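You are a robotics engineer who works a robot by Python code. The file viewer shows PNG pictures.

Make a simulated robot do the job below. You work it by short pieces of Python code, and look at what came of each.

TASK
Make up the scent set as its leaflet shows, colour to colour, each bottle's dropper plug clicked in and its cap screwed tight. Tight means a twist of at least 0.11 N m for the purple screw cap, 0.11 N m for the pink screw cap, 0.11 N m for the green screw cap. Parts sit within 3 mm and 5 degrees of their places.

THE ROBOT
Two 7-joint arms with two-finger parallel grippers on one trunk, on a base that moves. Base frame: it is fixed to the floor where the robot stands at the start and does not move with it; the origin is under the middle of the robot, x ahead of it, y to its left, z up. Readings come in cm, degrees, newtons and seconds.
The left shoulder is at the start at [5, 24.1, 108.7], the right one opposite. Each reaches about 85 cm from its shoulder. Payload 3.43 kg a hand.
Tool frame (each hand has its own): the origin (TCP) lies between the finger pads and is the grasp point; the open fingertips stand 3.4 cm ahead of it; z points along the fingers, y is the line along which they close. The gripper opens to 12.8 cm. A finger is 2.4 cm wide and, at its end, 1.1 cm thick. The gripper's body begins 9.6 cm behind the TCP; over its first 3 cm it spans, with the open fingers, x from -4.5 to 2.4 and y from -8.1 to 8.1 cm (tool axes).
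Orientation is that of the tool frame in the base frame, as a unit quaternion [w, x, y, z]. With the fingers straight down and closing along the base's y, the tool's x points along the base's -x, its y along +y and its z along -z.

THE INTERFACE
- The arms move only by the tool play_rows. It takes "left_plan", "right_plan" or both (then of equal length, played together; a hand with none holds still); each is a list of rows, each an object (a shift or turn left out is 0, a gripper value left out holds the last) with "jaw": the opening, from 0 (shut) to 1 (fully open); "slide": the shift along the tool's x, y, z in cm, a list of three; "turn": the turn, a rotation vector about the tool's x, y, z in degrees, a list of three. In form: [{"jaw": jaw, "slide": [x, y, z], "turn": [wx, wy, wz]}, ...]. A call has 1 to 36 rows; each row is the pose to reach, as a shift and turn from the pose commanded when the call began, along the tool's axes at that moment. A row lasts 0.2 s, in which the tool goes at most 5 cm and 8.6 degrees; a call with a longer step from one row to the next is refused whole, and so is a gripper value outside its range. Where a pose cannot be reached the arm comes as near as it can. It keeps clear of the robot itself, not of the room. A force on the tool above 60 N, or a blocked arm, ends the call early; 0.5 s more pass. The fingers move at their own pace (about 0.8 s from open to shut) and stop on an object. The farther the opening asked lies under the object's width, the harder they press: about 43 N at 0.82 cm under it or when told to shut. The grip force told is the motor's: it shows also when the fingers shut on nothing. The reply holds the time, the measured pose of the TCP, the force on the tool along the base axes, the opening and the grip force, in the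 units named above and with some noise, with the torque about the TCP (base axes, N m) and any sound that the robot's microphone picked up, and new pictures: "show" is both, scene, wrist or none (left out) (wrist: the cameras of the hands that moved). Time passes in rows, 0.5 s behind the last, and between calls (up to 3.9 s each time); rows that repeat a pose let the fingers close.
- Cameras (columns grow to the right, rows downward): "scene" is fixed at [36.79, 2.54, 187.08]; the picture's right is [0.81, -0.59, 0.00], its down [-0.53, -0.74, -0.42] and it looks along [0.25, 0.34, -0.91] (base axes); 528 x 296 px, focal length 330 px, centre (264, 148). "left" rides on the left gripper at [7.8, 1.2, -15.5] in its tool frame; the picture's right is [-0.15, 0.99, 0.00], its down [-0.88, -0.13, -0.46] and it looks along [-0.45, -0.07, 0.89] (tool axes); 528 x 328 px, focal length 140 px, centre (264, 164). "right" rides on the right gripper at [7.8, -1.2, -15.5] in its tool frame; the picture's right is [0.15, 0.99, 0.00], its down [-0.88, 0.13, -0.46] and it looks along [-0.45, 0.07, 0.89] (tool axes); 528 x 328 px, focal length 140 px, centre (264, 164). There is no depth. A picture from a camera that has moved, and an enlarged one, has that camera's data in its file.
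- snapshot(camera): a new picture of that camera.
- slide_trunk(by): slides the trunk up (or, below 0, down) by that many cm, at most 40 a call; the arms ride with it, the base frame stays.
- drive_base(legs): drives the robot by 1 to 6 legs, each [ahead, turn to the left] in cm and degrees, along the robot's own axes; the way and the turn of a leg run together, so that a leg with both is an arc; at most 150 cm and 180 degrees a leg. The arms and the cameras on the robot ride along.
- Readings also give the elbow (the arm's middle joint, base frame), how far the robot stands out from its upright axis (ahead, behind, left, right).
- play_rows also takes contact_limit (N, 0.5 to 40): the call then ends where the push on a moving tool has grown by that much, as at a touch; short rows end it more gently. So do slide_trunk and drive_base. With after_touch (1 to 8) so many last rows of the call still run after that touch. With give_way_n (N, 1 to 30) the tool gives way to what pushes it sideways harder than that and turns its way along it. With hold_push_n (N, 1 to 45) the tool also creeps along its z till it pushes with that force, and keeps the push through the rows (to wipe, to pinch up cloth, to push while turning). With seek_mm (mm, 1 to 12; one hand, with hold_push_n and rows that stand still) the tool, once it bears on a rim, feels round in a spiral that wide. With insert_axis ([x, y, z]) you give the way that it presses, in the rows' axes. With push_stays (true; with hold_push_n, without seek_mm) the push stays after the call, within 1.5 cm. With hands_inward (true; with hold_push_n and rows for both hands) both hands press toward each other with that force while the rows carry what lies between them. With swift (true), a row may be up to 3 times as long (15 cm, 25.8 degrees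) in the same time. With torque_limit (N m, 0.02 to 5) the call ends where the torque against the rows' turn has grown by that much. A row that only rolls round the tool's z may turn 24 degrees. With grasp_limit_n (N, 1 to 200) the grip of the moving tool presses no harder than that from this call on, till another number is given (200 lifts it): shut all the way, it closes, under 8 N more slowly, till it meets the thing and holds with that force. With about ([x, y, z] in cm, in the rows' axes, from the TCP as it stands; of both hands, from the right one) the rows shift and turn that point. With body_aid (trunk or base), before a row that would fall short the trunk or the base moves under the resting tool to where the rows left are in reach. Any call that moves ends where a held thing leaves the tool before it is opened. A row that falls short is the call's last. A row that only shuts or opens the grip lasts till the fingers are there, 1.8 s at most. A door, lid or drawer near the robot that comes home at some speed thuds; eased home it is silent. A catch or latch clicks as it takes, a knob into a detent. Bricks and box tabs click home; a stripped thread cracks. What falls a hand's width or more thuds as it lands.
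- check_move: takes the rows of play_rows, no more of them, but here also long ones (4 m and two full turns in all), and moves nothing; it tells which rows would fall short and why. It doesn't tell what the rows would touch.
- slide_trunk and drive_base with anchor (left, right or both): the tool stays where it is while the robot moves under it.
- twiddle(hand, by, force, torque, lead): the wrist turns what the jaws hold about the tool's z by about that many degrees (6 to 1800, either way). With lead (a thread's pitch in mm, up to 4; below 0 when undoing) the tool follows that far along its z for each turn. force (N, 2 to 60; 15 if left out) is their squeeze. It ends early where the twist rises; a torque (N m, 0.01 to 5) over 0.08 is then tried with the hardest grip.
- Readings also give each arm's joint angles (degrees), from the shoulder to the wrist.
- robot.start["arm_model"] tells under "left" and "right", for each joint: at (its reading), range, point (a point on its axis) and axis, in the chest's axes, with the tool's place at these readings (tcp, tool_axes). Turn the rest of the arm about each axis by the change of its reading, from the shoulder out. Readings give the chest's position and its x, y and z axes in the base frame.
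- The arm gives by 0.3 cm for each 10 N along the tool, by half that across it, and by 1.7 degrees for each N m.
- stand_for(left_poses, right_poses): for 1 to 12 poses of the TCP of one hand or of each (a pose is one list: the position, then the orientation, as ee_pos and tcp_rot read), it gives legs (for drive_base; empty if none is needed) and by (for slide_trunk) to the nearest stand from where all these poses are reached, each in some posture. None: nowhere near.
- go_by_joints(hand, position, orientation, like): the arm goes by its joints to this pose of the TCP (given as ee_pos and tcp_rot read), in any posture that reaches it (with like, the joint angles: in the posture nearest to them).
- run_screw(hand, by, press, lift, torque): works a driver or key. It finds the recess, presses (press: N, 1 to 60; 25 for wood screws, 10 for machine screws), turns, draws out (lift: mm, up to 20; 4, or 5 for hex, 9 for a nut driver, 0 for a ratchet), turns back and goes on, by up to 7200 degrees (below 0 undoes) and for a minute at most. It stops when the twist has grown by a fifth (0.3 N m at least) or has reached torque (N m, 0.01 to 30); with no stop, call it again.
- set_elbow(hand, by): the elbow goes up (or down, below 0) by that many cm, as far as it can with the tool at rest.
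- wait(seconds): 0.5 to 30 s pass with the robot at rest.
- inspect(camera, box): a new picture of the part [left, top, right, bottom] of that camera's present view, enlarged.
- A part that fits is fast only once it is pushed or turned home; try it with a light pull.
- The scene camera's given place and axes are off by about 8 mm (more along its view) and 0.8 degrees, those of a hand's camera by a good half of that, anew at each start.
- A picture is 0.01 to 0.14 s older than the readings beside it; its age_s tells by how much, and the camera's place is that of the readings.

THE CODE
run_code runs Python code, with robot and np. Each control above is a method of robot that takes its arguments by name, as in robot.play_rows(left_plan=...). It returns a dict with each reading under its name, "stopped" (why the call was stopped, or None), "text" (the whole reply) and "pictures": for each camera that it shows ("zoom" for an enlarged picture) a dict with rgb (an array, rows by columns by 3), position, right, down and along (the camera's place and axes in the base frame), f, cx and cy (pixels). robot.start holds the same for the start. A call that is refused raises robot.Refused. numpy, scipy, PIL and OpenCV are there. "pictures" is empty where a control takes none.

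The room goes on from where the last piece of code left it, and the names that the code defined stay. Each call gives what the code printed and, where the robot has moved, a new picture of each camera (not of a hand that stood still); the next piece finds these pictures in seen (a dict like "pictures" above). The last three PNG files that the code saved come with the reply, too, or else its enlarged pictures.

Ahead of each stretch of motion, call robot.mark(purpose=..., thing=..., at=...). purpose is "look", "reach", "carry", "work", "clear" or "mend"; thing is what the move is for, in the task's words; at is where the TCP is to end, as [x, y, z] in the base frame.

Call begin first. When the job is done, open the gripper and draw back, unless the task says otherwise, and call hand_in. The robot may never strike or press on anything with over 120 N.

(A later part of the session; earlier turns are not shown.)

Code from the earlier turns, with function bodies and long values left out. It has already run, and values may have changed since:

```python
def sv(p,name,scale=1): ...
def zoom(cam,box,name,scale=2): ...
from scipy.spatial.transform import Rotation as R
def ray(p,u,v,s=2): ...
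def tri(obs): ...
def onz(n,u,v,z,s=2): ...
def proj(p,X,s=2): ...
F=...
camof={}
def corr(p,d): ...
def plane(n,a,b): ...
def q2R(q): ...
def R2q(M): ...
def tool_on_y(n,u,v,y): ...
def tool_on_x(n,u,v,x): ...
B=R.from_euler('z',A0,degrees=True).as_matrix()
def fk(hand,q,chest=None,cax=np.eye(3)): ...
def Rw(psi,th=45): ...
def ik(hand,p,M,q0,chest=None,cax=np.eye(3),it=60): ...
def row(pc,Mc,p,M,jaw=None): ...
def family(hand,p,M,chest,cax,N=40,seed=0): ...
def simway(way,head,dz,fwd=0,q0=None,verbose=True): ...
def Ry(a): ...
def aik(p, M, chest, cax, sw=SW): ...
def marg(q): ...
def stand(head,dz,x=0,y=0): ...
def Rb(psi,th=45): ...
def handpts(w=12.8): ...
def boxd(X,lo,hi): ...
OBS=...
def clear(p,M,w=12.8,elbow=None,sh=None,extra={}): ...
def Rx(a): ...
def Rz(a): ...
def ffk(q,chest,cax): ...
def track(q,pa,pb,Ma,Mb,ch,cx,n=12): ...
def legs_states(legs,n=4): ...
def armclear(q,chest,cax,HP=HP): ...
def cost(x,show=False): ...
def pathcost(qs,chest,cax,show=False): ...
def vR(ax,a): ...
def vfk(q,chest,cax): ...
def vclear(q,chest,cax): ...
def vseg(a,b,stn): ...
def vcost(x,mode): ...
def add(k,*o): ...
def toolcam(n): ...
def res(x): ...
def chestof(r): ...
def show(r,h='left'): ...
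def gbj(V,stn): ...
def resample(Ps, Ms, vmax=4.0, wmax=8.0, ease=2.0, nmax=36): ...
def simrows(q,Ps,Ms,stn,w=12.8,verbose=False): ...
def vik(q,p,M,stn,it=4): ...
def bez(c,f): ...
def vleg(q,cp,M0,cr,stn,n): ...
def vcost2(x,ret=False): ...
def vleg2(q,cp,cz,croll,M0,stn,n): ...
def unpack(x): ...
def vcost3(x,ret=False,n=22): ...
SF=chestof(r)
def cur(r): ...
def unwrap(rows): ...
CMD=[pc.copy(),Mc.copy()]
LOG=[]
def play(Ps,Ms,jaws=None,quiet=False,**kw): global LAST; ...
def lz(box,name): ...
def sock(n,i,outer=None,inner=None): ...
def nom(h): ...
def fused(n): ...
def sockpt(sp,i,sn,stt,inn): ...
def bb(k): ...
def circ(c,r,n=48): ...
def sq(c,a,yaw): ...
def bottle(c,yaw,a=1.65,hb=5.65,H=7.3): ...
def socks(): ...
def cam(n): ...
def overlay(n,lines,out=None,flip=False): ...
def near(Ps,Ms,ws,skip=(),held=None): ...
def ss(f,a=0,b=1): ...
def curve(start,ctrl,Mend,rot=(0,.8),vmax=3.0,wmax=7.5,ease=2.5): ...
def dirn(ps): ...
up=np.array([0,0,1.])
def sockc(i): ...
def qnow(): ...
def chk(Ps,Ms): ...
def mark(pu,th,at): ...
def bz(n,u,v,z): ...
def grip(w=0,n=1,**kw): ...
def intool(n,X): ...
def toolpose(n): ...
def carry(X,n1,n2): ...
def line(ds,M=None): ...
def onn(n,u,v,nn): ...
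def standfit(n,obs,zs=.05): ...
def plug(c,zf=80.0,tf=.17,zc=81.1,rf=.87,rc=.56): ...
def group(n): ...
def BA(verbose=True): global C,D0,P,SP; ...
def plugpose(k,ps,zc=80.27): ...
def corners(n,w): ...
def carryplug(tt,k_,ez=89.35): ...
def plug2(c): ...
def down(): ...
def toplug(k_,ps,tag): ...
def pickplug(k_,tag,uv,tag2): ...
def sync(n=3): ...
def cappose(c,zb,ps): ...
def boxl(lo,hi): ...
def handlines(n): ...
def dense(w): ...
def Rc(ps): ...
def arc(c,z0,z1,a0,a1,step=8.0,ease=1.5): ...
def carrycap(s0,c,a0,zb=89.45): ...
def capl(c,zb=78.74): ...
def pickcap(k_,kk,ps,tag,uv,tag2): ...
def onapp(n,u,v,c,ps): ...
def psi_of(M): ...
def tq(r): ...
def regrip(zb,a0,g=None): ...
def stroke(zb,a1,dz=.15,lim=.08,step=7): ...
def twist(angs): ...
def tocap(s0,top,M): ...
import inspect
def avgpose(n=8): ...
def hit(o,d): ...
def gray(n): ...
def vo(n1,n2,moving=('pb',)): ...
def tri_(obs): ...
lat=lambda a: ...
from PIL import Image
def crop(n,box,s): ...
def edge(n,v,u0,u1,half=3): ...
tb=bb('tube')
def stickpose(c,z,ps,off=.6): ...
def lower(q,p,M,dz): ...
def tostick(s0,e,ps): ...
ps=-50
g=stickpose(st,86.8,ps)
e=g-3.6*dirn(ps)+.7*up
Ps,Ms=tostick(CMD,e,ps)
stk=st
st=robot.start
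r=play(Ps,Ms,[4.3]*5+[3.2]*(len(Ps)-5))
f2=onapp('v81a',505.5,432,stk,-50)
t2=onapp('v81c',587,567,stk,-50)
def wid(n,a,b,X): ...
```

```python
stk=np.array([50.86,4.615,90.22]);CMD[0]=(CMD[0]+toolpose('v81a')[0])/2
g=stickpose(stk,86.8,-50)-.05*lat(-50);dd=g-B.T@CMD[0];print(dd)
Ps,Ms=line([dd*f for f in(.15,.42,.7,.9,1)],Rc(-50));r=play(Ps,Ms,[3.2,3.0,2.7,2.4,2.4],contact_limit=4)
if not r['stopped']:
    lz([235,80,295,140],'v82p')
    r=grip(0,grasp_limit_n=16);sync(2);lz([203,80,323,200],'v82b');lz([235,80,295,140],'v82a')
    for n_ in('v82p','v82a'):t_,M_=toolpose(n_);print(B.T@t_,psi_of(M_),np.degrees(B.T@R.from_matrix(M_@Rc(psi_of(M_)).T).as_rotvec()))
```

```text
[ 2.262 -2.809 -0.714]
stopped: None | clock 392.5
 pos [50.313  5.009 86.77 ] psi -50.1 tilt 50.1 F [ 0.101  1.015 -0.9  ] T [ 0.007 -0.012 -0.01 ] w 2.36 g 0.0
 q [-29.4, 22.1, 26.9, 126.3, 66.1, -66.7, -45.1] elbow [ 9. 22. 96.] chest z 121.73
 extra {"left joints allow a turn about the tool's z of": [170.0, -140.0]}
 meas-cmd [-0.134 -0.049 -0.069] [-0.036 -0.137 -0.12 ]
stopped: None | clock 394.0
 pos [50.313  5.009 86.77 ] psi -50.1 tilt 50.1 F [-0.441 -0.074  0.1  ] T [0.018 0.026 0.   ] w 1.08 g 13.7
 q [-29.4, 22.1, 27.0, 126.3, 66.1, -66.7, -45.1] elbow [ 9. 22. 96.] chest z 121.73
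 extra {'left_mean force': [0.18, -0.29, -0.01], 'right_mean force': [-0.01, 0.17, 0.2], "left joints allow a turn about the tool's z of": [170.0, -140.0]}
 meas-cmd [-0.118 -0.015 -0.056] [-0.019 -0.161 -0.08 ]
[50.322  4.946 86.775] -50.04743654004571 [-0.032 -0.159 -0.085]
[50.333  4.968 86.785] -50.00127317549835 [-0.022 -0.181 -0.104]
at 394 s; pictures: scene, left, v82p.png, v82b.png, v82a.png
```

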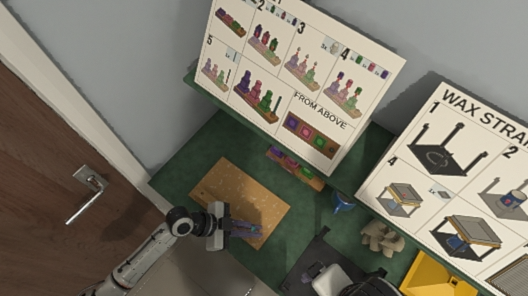

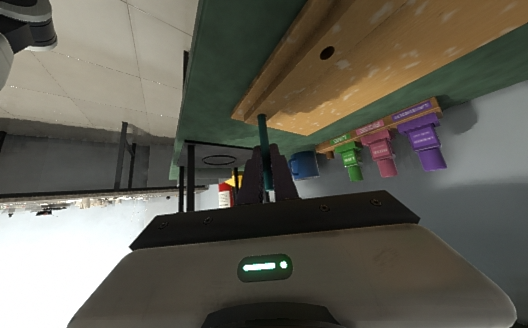

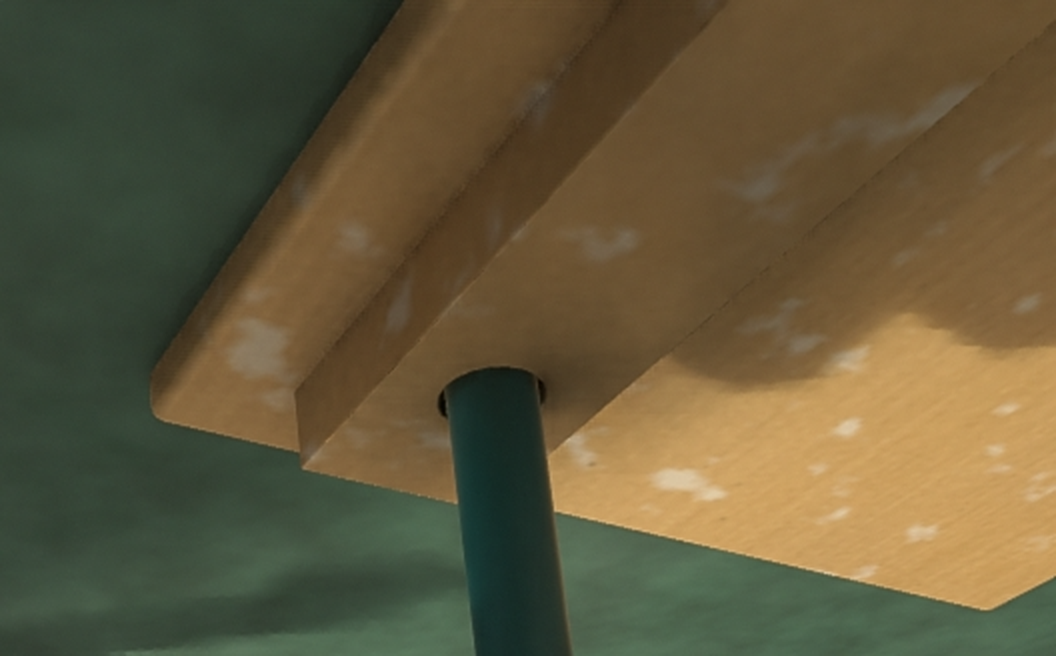

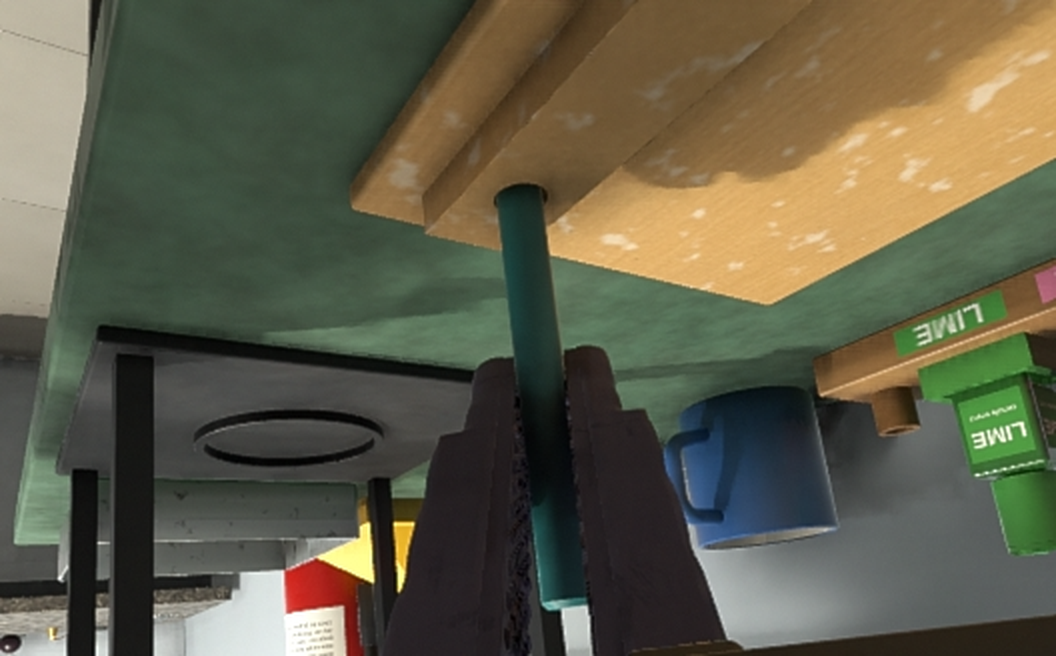

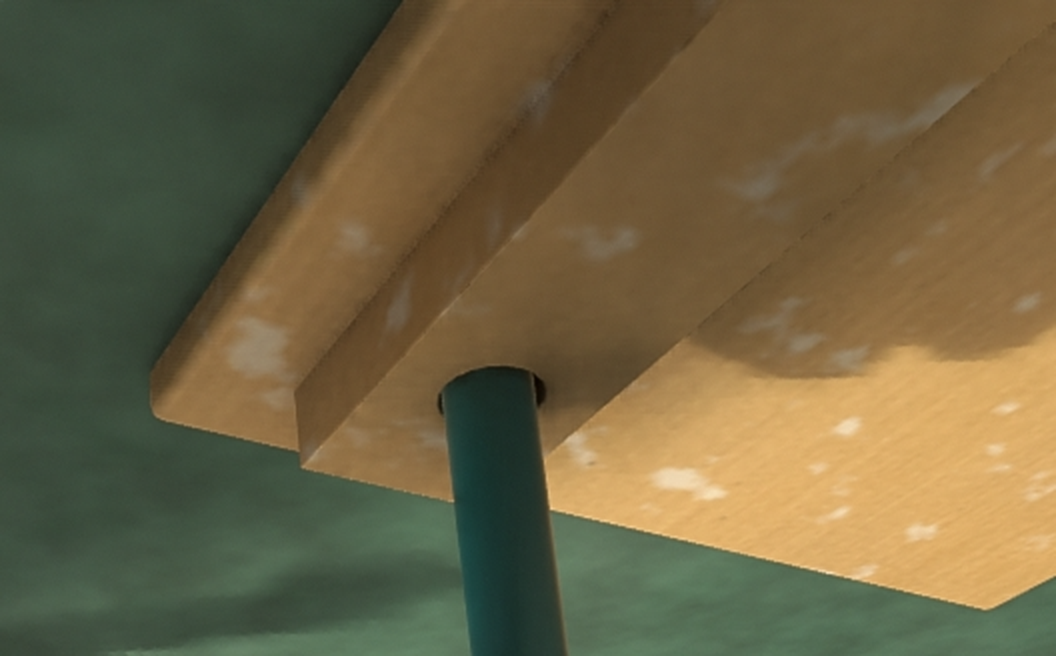

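```python
a0=3;g0=B.T@CMD[0];e2=stickpose(tb,91.9,a0,.63)-.06*lat(a0)
fs=np.linspace(0,1,130);p1=g0+2.8*up;M0_=CMD[1].copy();rv=R.from_matrix(Rc(a0)@M0_.T).as_rotvec()
cps=[p1,p1+2.2*up,p1+3*up+[4,-1,0],e2+[-10,0,.8],e2+[-2,0,.4],e2]
Pa=[B@(g0+z*up) for z in(.4,1.3,2.6)];Ma=[M0_]*3
Pb,Mb=resample([B@bez(cps,f) for f in fs],[R.from_rotvec(rv*ss(f,.1,.85)).as_matrix()@M0_ for f in fs],3.0,8,2.2)
Ps,Ms=Pa+Pb,Ma+Mb
print((np.array(Ps)@B).round(1));near(Ps,Ms,1.1,skip=('stick',));simrows(qnow(),Ps,Ms,SF,1.1);chk(Ps,Ms)
print([o for o in OBS if 'tube' in str(o)] if isinstance(OBS,list) else OBS.get('tube'))
```

```text
[[50.3  5.  87.1]
 [50.3  5.  88. ]
 [50.3  5.  89.3]
 [50.7  4.9 90.4]
 [52.7  4.2 91.4]
 [55.5  3.3 91.8]
 [58.3  2.4 92.1]
 [61.1  1.5 92.3]
 [64.   0.6 92.4]
 [66.8 -0.2 92.4]
 [69.7 -0.9 92.4]
 [72.6 -1.5 92.3]
 [75.6 -2.  92.2]
 [77.9 -2.2 92. ]
 [78.9 -2.2 91.9]]
near: [('gc', 2.15), ('leg1', 2.63), ('p3', 2.86), ('gb', 2.91), ('wallB', 3.03), ('cup', 3.73), ('strip', 3.98)]
sim: rows 15 worst (-0.1, 'stick') joint margin 12 err 0.0 end q [ 28.   4.  -1.  90. -11. -70.  18.] elbow [34.  4. 95.]
check: every row is in reach
None
at 394 s; pictures: scene
```

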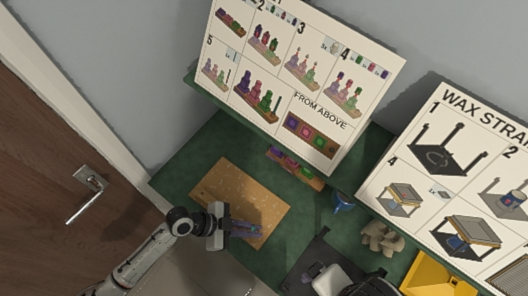

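```python
mark('carry','teal stick',stickpose(tb,88.2,a0,.63));r=play(Ps,Ms);sync(1);lz([203,70,323,190],'v83b');lz([232,75,292,135],'v83a')
t_,M_=toolpose('v83a');print(B.T@t_,psi_of(M_),np.degrees(B.T@R.from_matrix(M_@Rc(psi_of(M_)).T).as_rotvec()))
print(type(OBS),list(OBS.keys())[:30]);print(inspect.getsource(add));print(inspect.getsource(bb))
```

```text
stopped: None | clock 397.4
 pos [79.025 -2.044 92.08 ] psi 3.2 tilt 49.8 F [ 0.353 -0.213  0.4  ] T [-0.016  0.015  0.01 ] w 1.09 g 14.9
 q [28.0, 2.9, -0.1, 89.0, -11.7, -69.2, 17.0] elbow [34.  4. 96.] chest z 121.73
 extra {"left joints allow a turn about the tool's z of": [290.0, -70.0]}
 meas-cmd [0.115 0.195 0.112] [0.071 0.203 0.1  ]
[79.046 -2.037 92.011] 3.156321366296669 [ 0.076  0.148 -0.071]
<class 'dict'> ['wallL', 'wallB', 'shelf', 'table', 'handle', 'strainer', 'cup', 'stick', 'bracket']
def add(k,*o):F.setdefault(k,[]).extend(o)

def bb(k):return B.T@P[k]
at 397 s; pictures: scene, left, v83b.png, v83a.png
```

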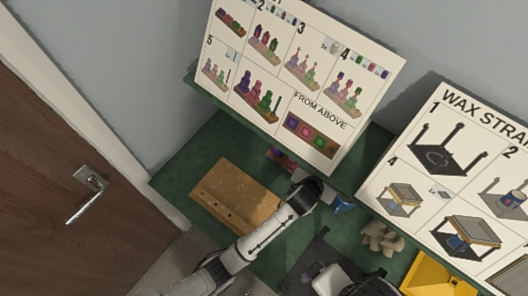

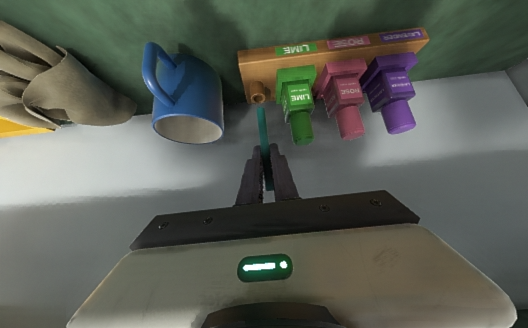

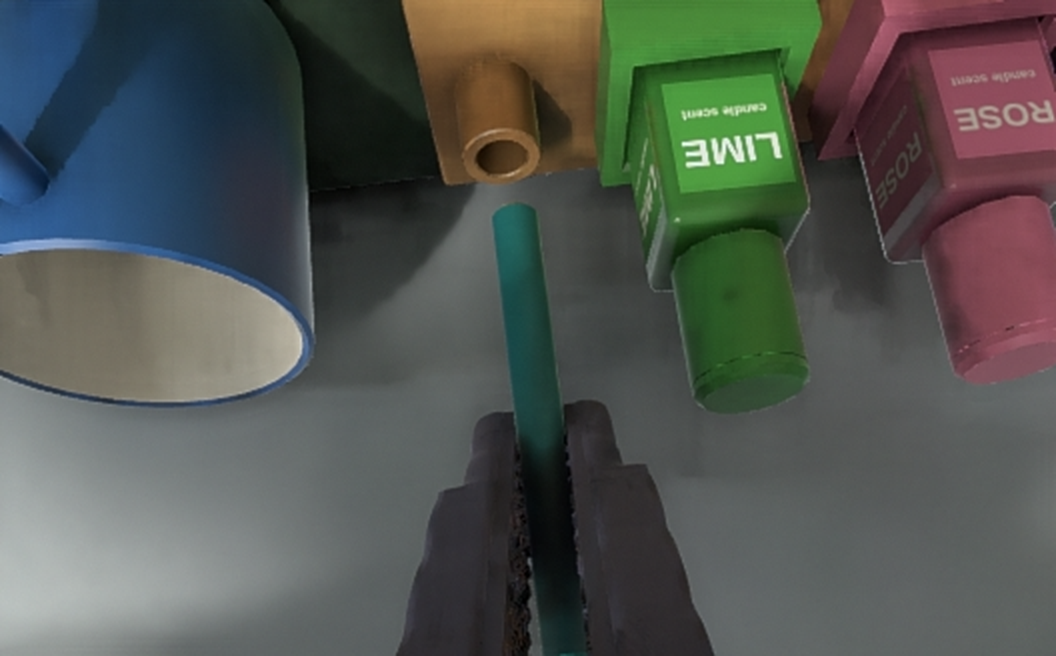

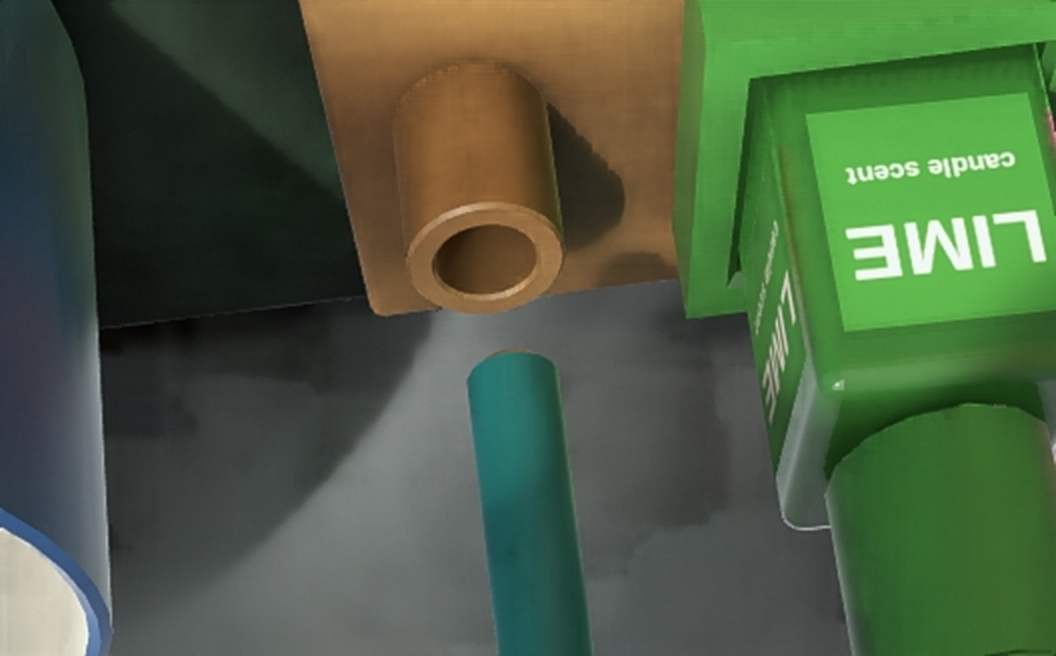

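```python
print(F['tube'])
ob=[tuple(o) for o in F['tube'] if camof.get(o[0])=='left']
new=[('v83a',485.5,261.5),('v78t',446,358),('v80t',455,358)]
tri_(ob);tb2=tri_(ob+new);tri_(new)
t_,M_=toolpose('v83a');t_=B.T@t_;ps=psi_of(M_)
sf=carry([50.86,4.615,78.95],'v82a','v83a');print('foot by carry',sf)
s2=onapp('v83a',512.5,378,sf,ps);print('foot seen',s2)
m2=onapp('v83a',485.5,261.5,tb2,ps);print('mouth',m2)
print('bore',wid('v83a',(431,267),(540,256),m2),'outer',wid('v83a',(406,268),(566,252),m2),'stick',wid('v83a',(468,383),(557,373),s2))
overlay('v83a',[circ(m2,.69),circ(m2,1.0),circ(m2-2.1*up,1.0),circ(s2,.58),circ(carry(onapp('v82a',488.5,398,stk,-50),'v82a','v83a'),.58)],flip=False)
```

```text
[('v2b', 181, 445), ('r2b', 376, 378), ('r1b', 354, 497), ('v6a', 292, 358), ('v7a', 295, 391), ('v8a', 296, 435), ('v10a', 543, 641), ('v12a', 81, 395), ('v13a', 70, 471), ('v15a', 964, 433), ('v14a', 68, 419), ('v9a', 296, 438), ('v15b', 224, 483), ('v17a', 32, 380), ('v18a', 63, 375), ('v19a', 62, 416), ('v20a', 62, 420), ('v24b', 68, 360), ('v35a', 212, 82), ('v37a', 197, 126), ('v36a', 194, 115), ('v41a', 267, 72), ('v49a', 267, 191)]
[79.514 -2.099 82.274] res [0.0, 0.02, 0.02, 0.01, 0.08, 0.01, 0.03, 0.02, 0.01, 0.02, 0.04, 0.04, 0.02, 0.02, 0.02, 0.02, 0.03, 0.04, 0.01, 0.09, 0.06]
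[79.472 -2.086 82.302] res [0.02, 0.02, 0.02, 0.01, 0.08, 0.01, 0.03, 0.05, 0.02, 0.02, 0.04, 0.06, 0.04, 0.04, 0.04, 0.03, 0.03, 0.04, 0.0, 0.09, 0.06, 0.12, 0.11, 0.13]
[79.4   -2.133 82.368] res [0.1, 0.08, 0.03]
foot by carry [79.608 -1.835 84.173]
foot seen [79.615 -1.964 84.094]
mouth [79.474 -2.132 82.436]
bore 1.4278711577451695 outer 2.0937317609324593 stick 1.1528069993971348
at 397 s; pictures: v83a_o.png
```

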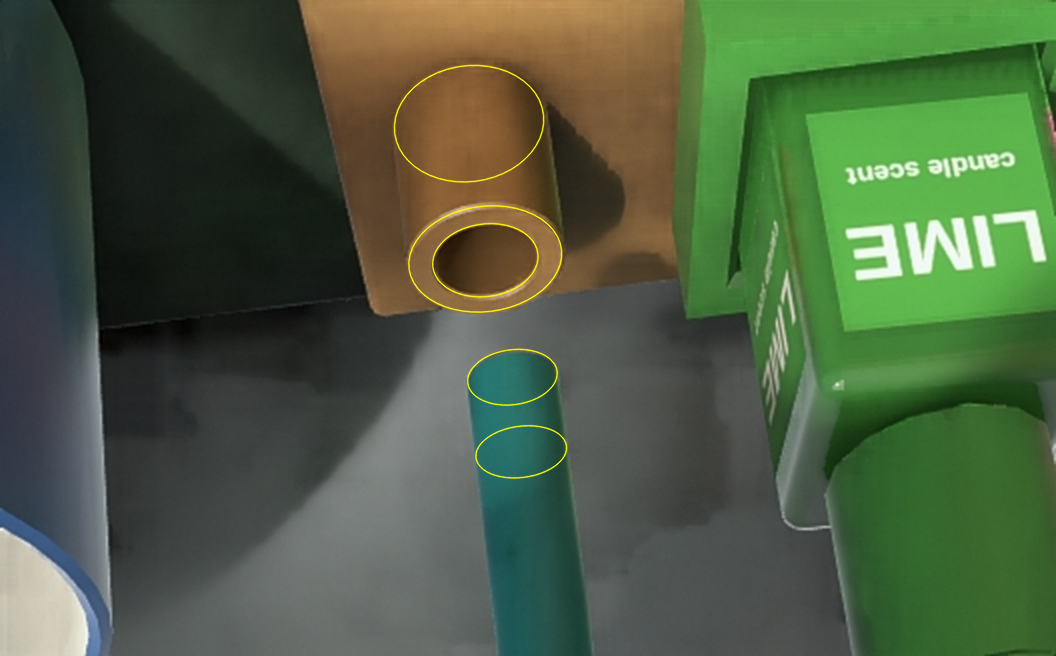

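```python
d=np.array([-.11,-.16,0])
Ps,Ms=line([d*.8+[0,0,-.35],d+[0,0,-.85]]+[d+[0,0,-z] for z in(1.25,1.55,1.85,2.25,2.7,3.15,3.5,3.75,3.95,4.1)])
r=play(Ps,Ms,contact_limit=4);lz([203,70,323,190],'v84b');lz([232,75,292,135],'v84a')
```

```text
stopped: stopped in row 12 (left hand): the force on the tool changed by as much as was asked; the commanded pose now lies on the row's line, as far along as the tool got | clock 400.5
 pos [78.88  -2.177 88.2  ] psi 2.9 tilt 50.0 F [-0.582  0.492  0.9  ] T [-0.003 -0.01   0.01 ] w 1.09 g 14.9
 q [25.3, 2.5, -0.3, 85.5, -12.7, -63.1, 18.8] elbow [33.  4. 94.] chest z 121.73
 extra {"left joints allow a turn about the tool's z of": [290.0, -70.0], 'stopped in row 12 (left hand)': "the force on the tool changed by as much as was asked; the commanded pose now lies on the row's line, as far along as the tool got"}
 meas-cmd [0. 0. 0.] [0. 0. 0.]
at 400 s; pictures: scene, left, v84b.png, v84a.png
```

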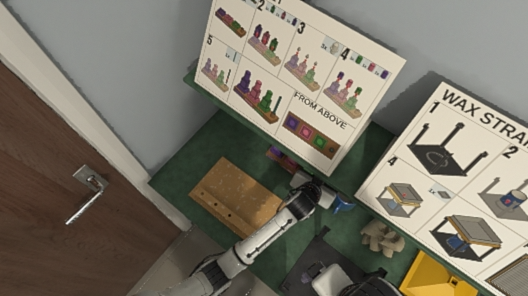

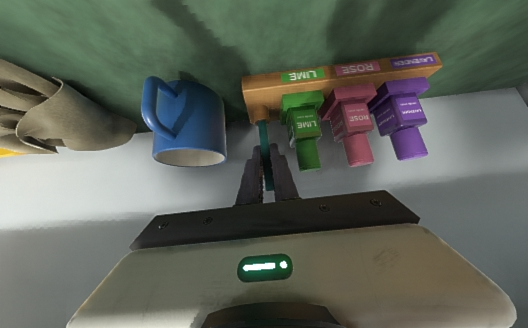

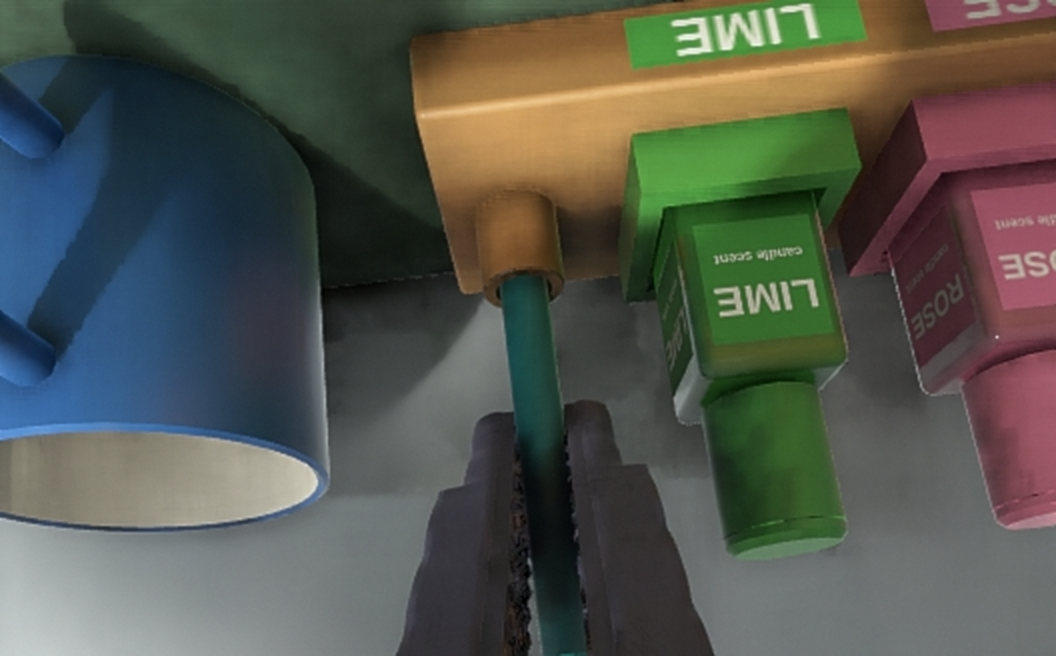

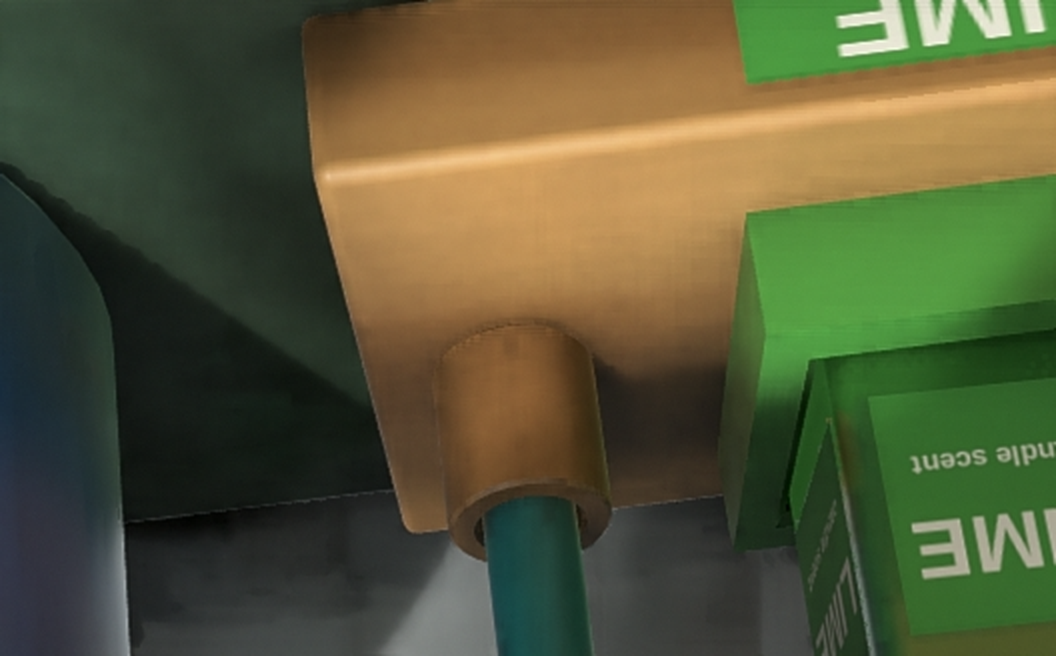

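```python
fin=np.array([66,4.5,93.0])
mark('clear','teal stick',fin)
r=grip(2.2);sync(1);lz([203,80,323,200],'v85b')
b0=B.T@CMD[0];bk=-dirn(psi_of(CMD[1]));M0_=CMD[1].copy()
Pa=[B@(b0+bk*x+.3*x*up) for x in(.5,1.7,3.6)];p1=B.T@Pa[-1]
Pa+=[B@(p1+(fin-p1)*np.array(f)) for f in([.27,.08,.25],[.53,.35,.5],[.76,.68,.76],[.93,.91,.93],[1,1,1])];Ma=[M0_]*len(Pa)
ws=[2.2,2.2,2.2,2.2,5,8,11,12.8]
print((np.array(Pa)@B).round(1));near(Pa,Ma,ws,skip=('stick',));chk(Pa,Ma);simrows(qnow(),Pa,Ma,SF,2.2,verbose=True)
```

```text
stopped: None | clock 401.0
 pos [79.008 -2.101 88.15 ] psi 3.1 tilt 49.9 F [-0.316 -0.008  0.3  ] T [-0.003 -0.01   0.03 ] w 2.21 g 0.0
 q [25.3, 2.6, -0.2, 85.3, -12.7, -63.0, 18.7] elbow [33.  4. 95.] chest z 121.73
 extra {'left_mean force': [-0.05, 0.03, 0.39], 'right_mean force': [-0.26, 0.32, 0.27], "left joints allow a turn about the tool's z of": [290.0, -70.0]}
 meas-cmd [ 0.088  0.12  -0.092] [0.088 0.1   0.157]
[[78.4 -2.1 88.2]
 [77.2 -2.2 88.6]
 [75.3 -2.3 89.2]
 [72.8 -1.7 90.1]
 [70.4  0.1 91.1]
 [68.2  2.3 92.1]
 [66.7  3.9 92.7]
 [66.   4.5 93. ]]
near: [('leg1', 1.13), ('gc', 1.15), ('gb', 1.2), ('p3', 2.07), ('cup', 2.11), ('tube', 2.82), ('sock', 3.37)]
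check: every row is in reach
   [78.4 -2.1 88.2] [ 25.   2.  -0.  87. -13. -64.  19.] [33.  4. 94.] cup 1.8
   [77.2 -2.2 88.6] [ 23.   2.  -0.  90. -13. -66.  18.] [32.  4. 94.] cup 1.8
   [75.3 -2.3 89.2] [ 20.   2.  -1.  96. -14. -68.  18.] [30.  4. 93.] strainer 1.6
   [72.8 -1.7 90.1] [ 16.   2.  -1. 103. -13. -72.  18.] [29.  5. 92.] strainer 0.6
   [70.4  0.1 91.1] [ 13.   3.   1. 110. -11. -75.  16.] [27.  6. 92.] strainer 2.1
   [68.2  2.3 92.1] [  9.   5.   3. 117.  -8. -78.  14.] [25.  7. 91.] stick 3.8
   [66.7  3.9 92.7] [  7.   6.   5. 121.  -6. -79.  13.] [24.  8. 91.] stick 4.7
   [66.   4.5 93. ] [  6.   6.   6. 123.  -5. -80.  13.] [24.  9. 91.] stick 5.2
sim: rows 8 worst (0.6, 'strainer') joint margin 21 err 0.0 end q [  6.   6.   6. 123.  -5. -80.  13.] elbow [24.  9. 91.]
at 401 s; pictures: scene, left, v85b.png
```

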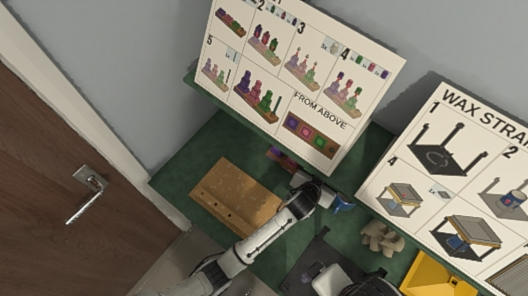

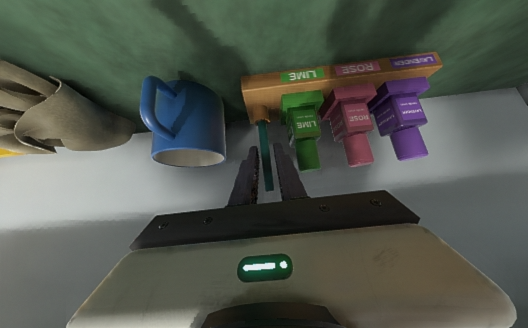

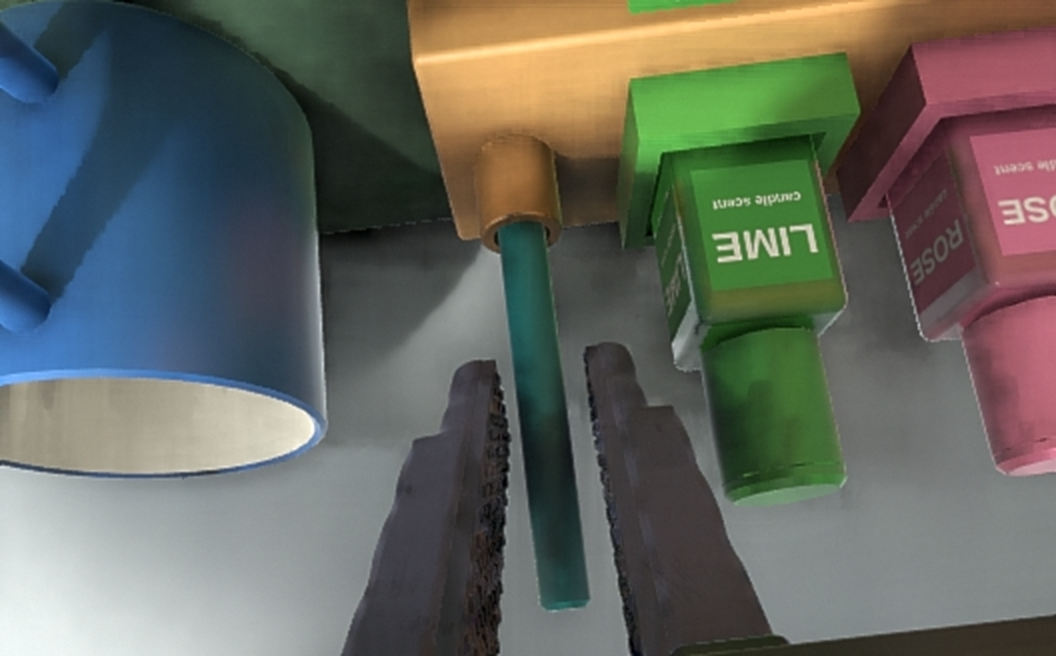

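```python
fin=np.array([63,5.5,93.0]);mark('clear','teal stick',fin)
Pa=[B@(b0+bk*x+.9*x*up) for x in(.45,1.6,3.5)];p1=B.T@Pa[-1]
Pa+=[B@(p1+(fin-p1)*np.array(f)) for f in([.2,.07,.6],[.42,.28,.85],[.62,.53,1],[.8,.76,1],[.94,.93,1],[1,1,1])];Ma=[M0_]*len(Pa)
ws=[2.2,2.2,2.2,2.2,4.5,7.5,10.5,12.8,12.8]
near(Pa,Ma,ws,skip=('stick',));chk(Pa,Ma);simrows(qnow(),Pa,Ma,SF,2.2)
r=play(Pa,Ma,ws)
lz([195,90,345,170],'v86a');im=Image.open('v86a.png').rotate(180);im.save('v86r.png')
zoom('scene',[150,120,400,290],'v86s')
```

```text
near: [('gc', 1.21), ('gb', 1.23), ('p3', 2.16), ('cup', 2.17), ('leg1', 2.47), ('tube', 3.08), ('wallB', 3.42)]
check: every row is in reach
sim: rows 9 worst (1.9, 'cup') joint margin 15 err 0.0 end q [  0.   6.   7. 129.  -4. -81.  12.] elbow [21. 10. 91.]
stopped: None | clock 403.2
 pos [62.88   5.276 92.97 ] psi 2.9 tilt 49.9 F [ 0.111 -0.661 -0.4  ] T [ 0.016 -0.015 -0.01 ] w 12.77 g 0.0
 q [-0.3, 5.7, 7.0, 128.5, -4.4, -79.9, 12.1] elbow [21.  9. 91.] chest z 121.73
 extra {"left joints allow a turn about the tool's z of": [260.0, -20.0]}
 meas-cmd [-0.118 -0.238 -0.054] [-0.231 -0.114 -0.143]
at 403 s; pictures: scene, left, v86a.png, v86r.png, v86s.png
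```

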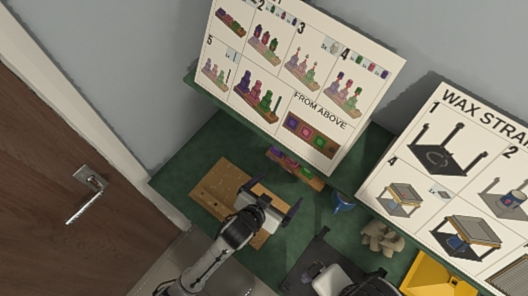

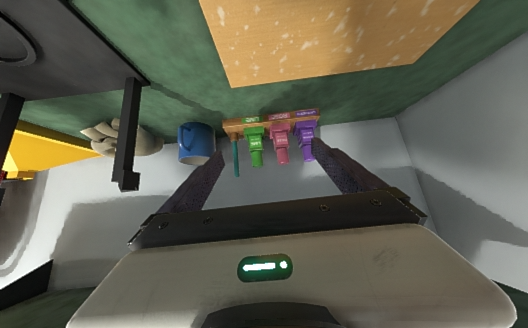

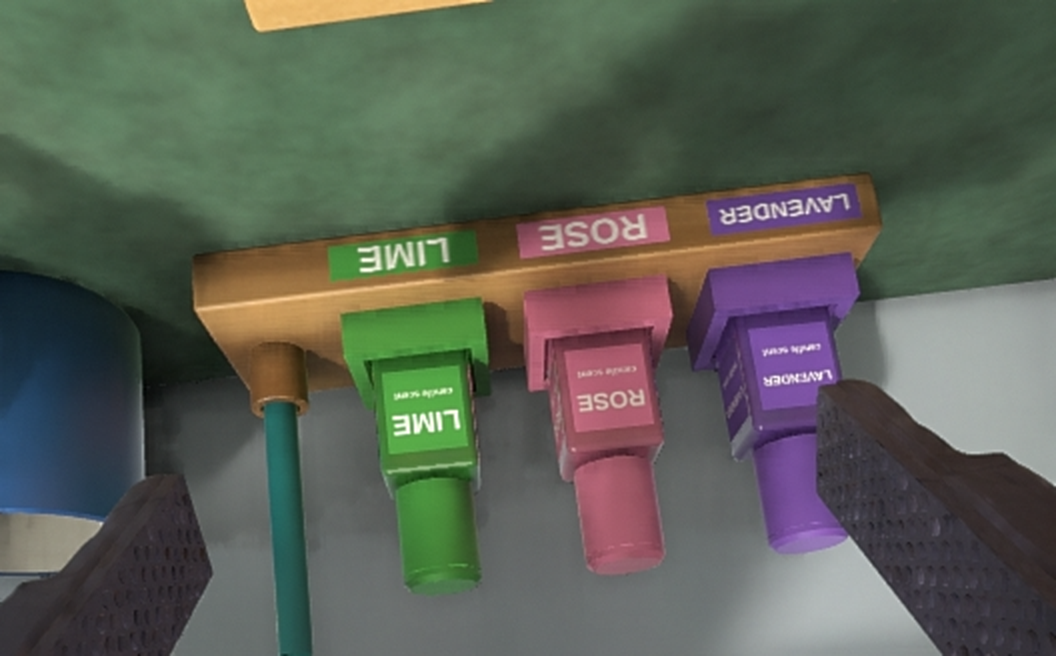

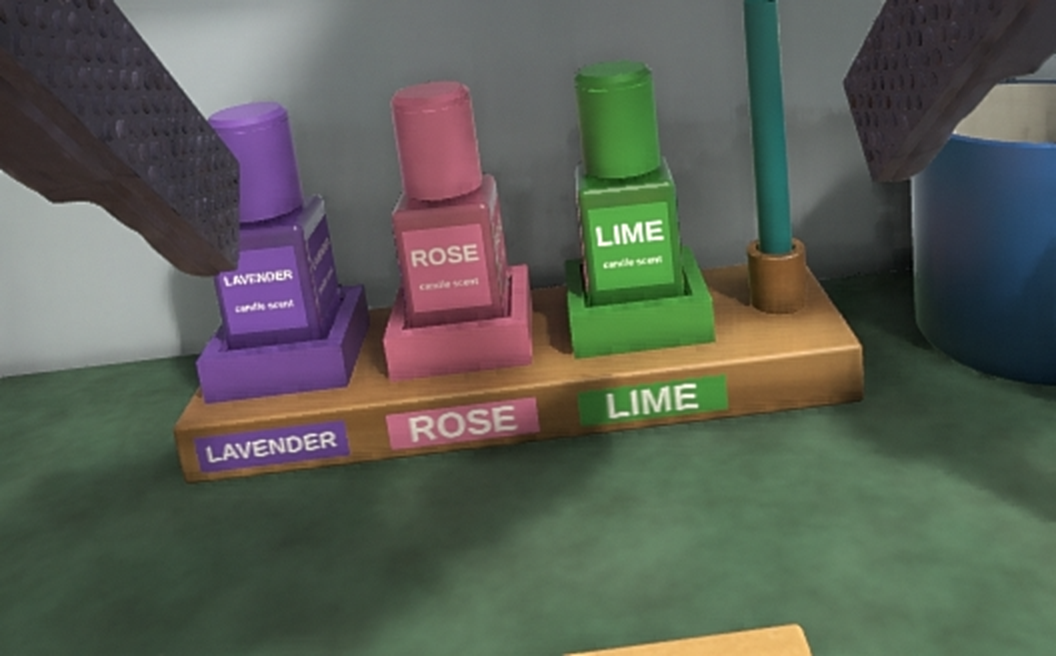

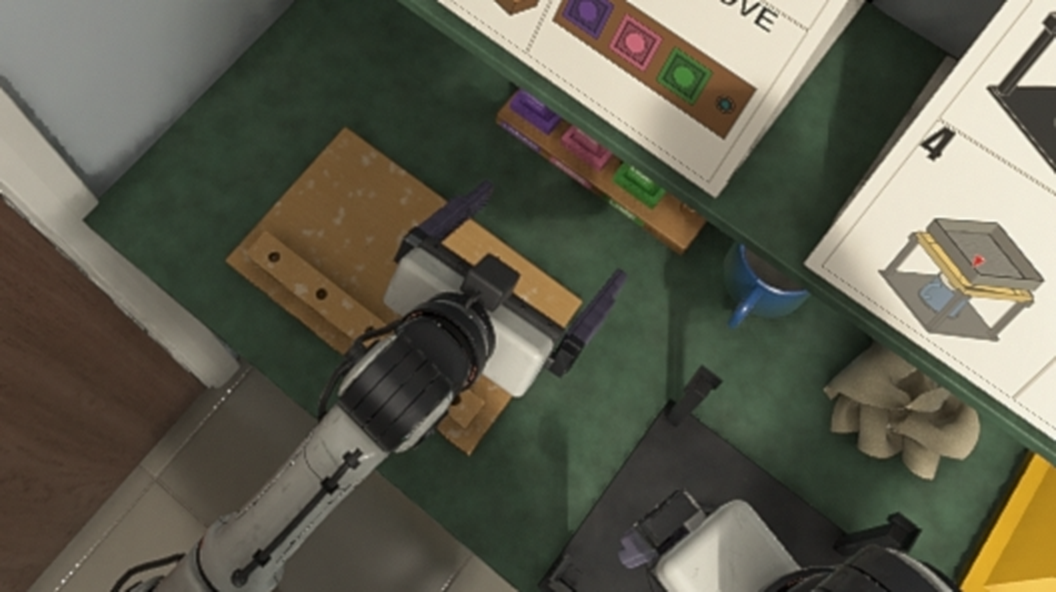

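```python
lz([236,112,322,166],'v87a');lz([205,125,275,185],'v87b')
def sq(c,h,z,a=0):
    Q=Rz(np.radians(a));return np.array([[c[0],c[1],z]+Q@np.array([x*h,y*h,0]) for x,y in((-1,-1),(-1,1),(1,1),(1,-1),(-1,-1))])
m3=np.array([79.47,-2.1,82.35])
overlay('v87b',[circ(m3,.7),circ(m3+9.25*up,.58),circ([79.48,3.18,89.65],1.17)],flip=False)
```

```text
at 403 s; pictures: v87a.png, v87b.png, v87b_o.png
```

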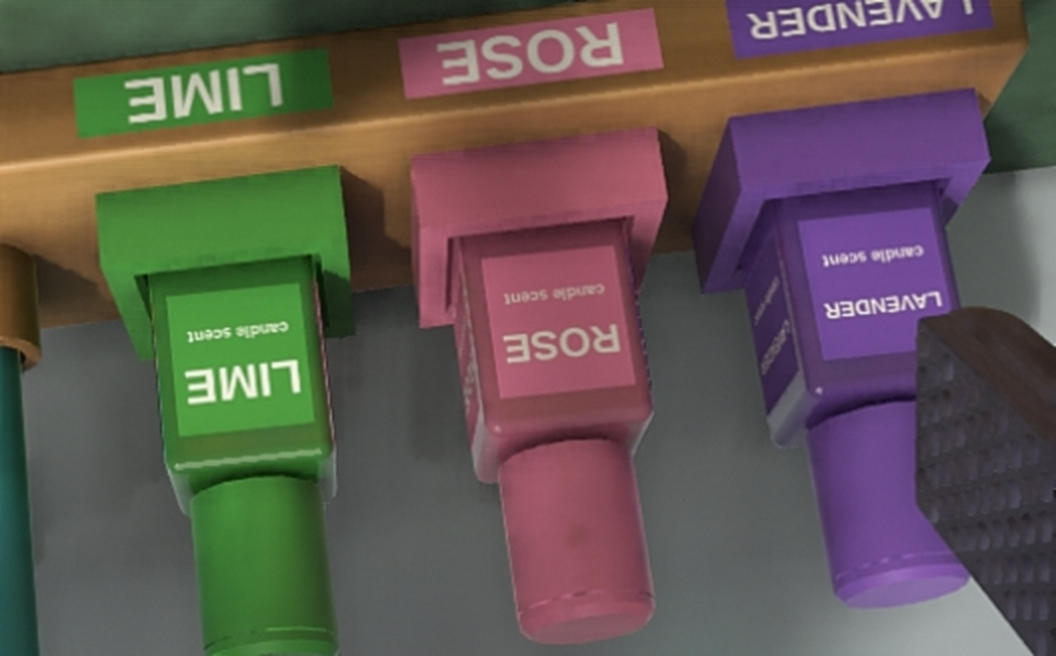

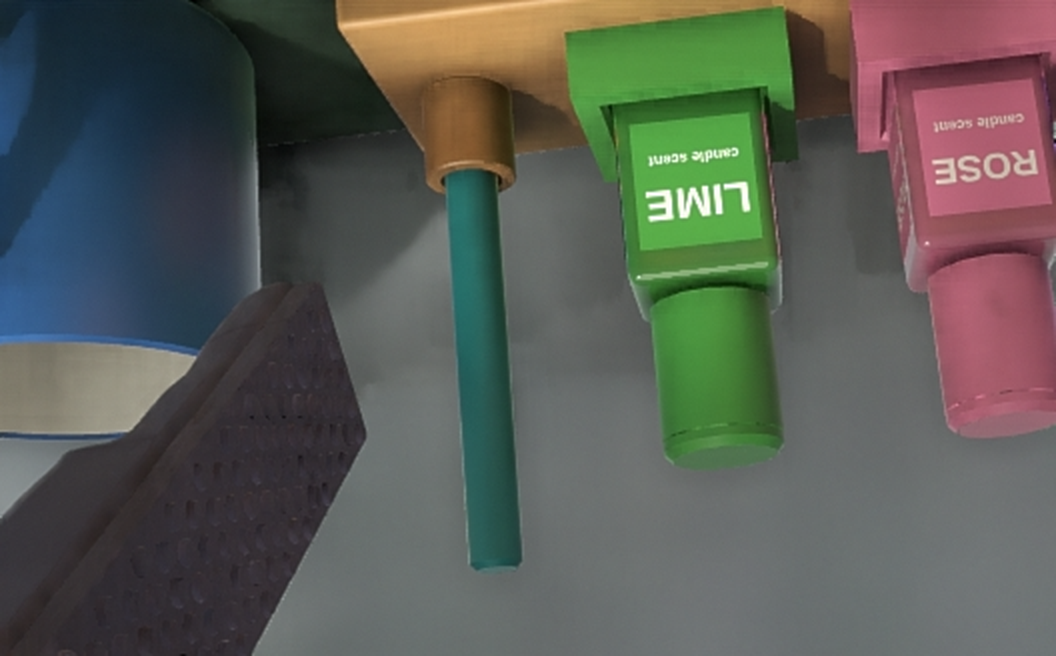

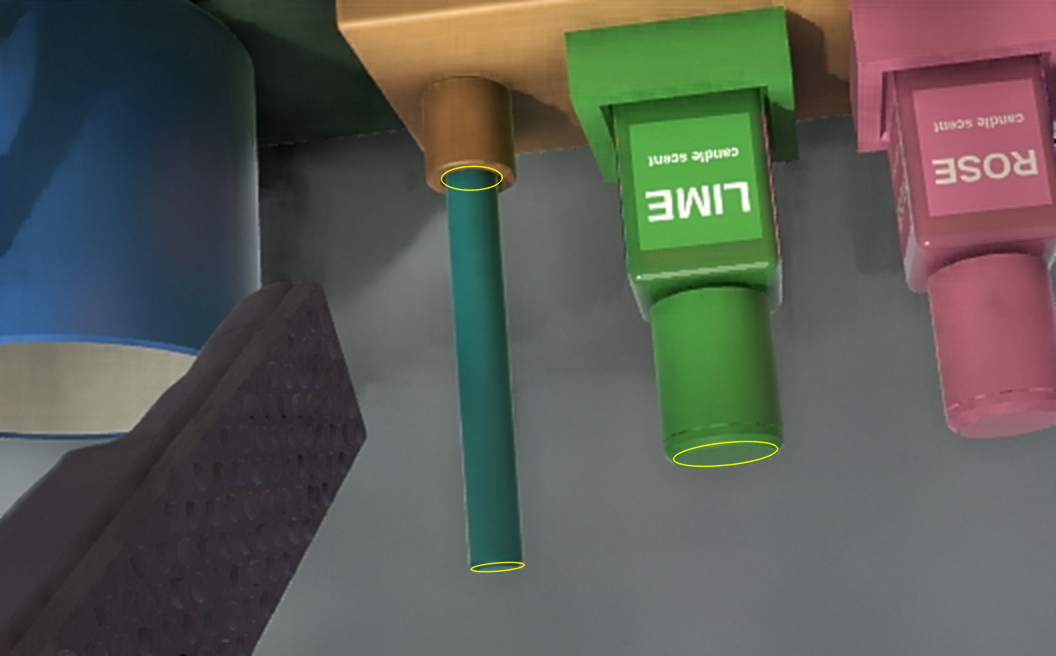

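```python
from scipy.ndimage import map_coordinates
def fitedge(n,a,b,h=4):
    im=np.array(Image.open(n+'.png').convert('RGB')).astype(float);us=np.linspace(a[0]+5,b[0]-5,60);vs=[]
    for u in us:
        v0=a[1]+(b[1]-a[1])*(u-a[0])/(b[0]-a[0]);s=np.arange(-h,h+.01,.25)
        p=np.stack([map_coordinates(im[...,c],[v0+s,np.full_like(s,u)],order=1) for c in range(3)],1);g_=np.linalg.norm(np.diff(p,axis=0),axis=1)**3
        vs.append(v0+(g_*(s[1:]+s[:-1])/2).sum()/g_.sum())
    k=np.polyfit(us,vs,1);return [(u,np.polyval(k,u)) for u in(a[0],b[0])]
def yaw(n,a,b,z):
    P_=[]
    for u,v in fitedge(n,*fitedge(n,a,b)):
        o,d=ray(cam(n),u,v);P_.append(B.T@(o+d*(z-o[2])/d[2]))
    d=P_[1]-P_[0];return round(float(np.degrees(np.arctan2(-d[0],d[1]))),1)
for nm,la,so in(('green',((166,296),(301,282)),((97,194),(339,166))),('pink',((481,260),(617,246)),((416,156),(656,127))),('purple',((796,222),(931,207)),((730,118),(974,88)))):
    print(nm,'label',yaw('v87a',*la,82.4),'socket',yaw('v87a',*so,80.2))
print('green close',yaw('v83a',(806,114),(1029,92),82.4),yaw('v83a',(751,79),(1038,43),81.7))
```

```text
green label -1.8 socket 0.1
pink label -1.9 socket 0.3
purple label -1.8 socket 0.1
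green close -1.8 0.2
at 403 s; pictures: none, as the robot has not moved
```

Request:
hand_in()

```text
Handed in.
```

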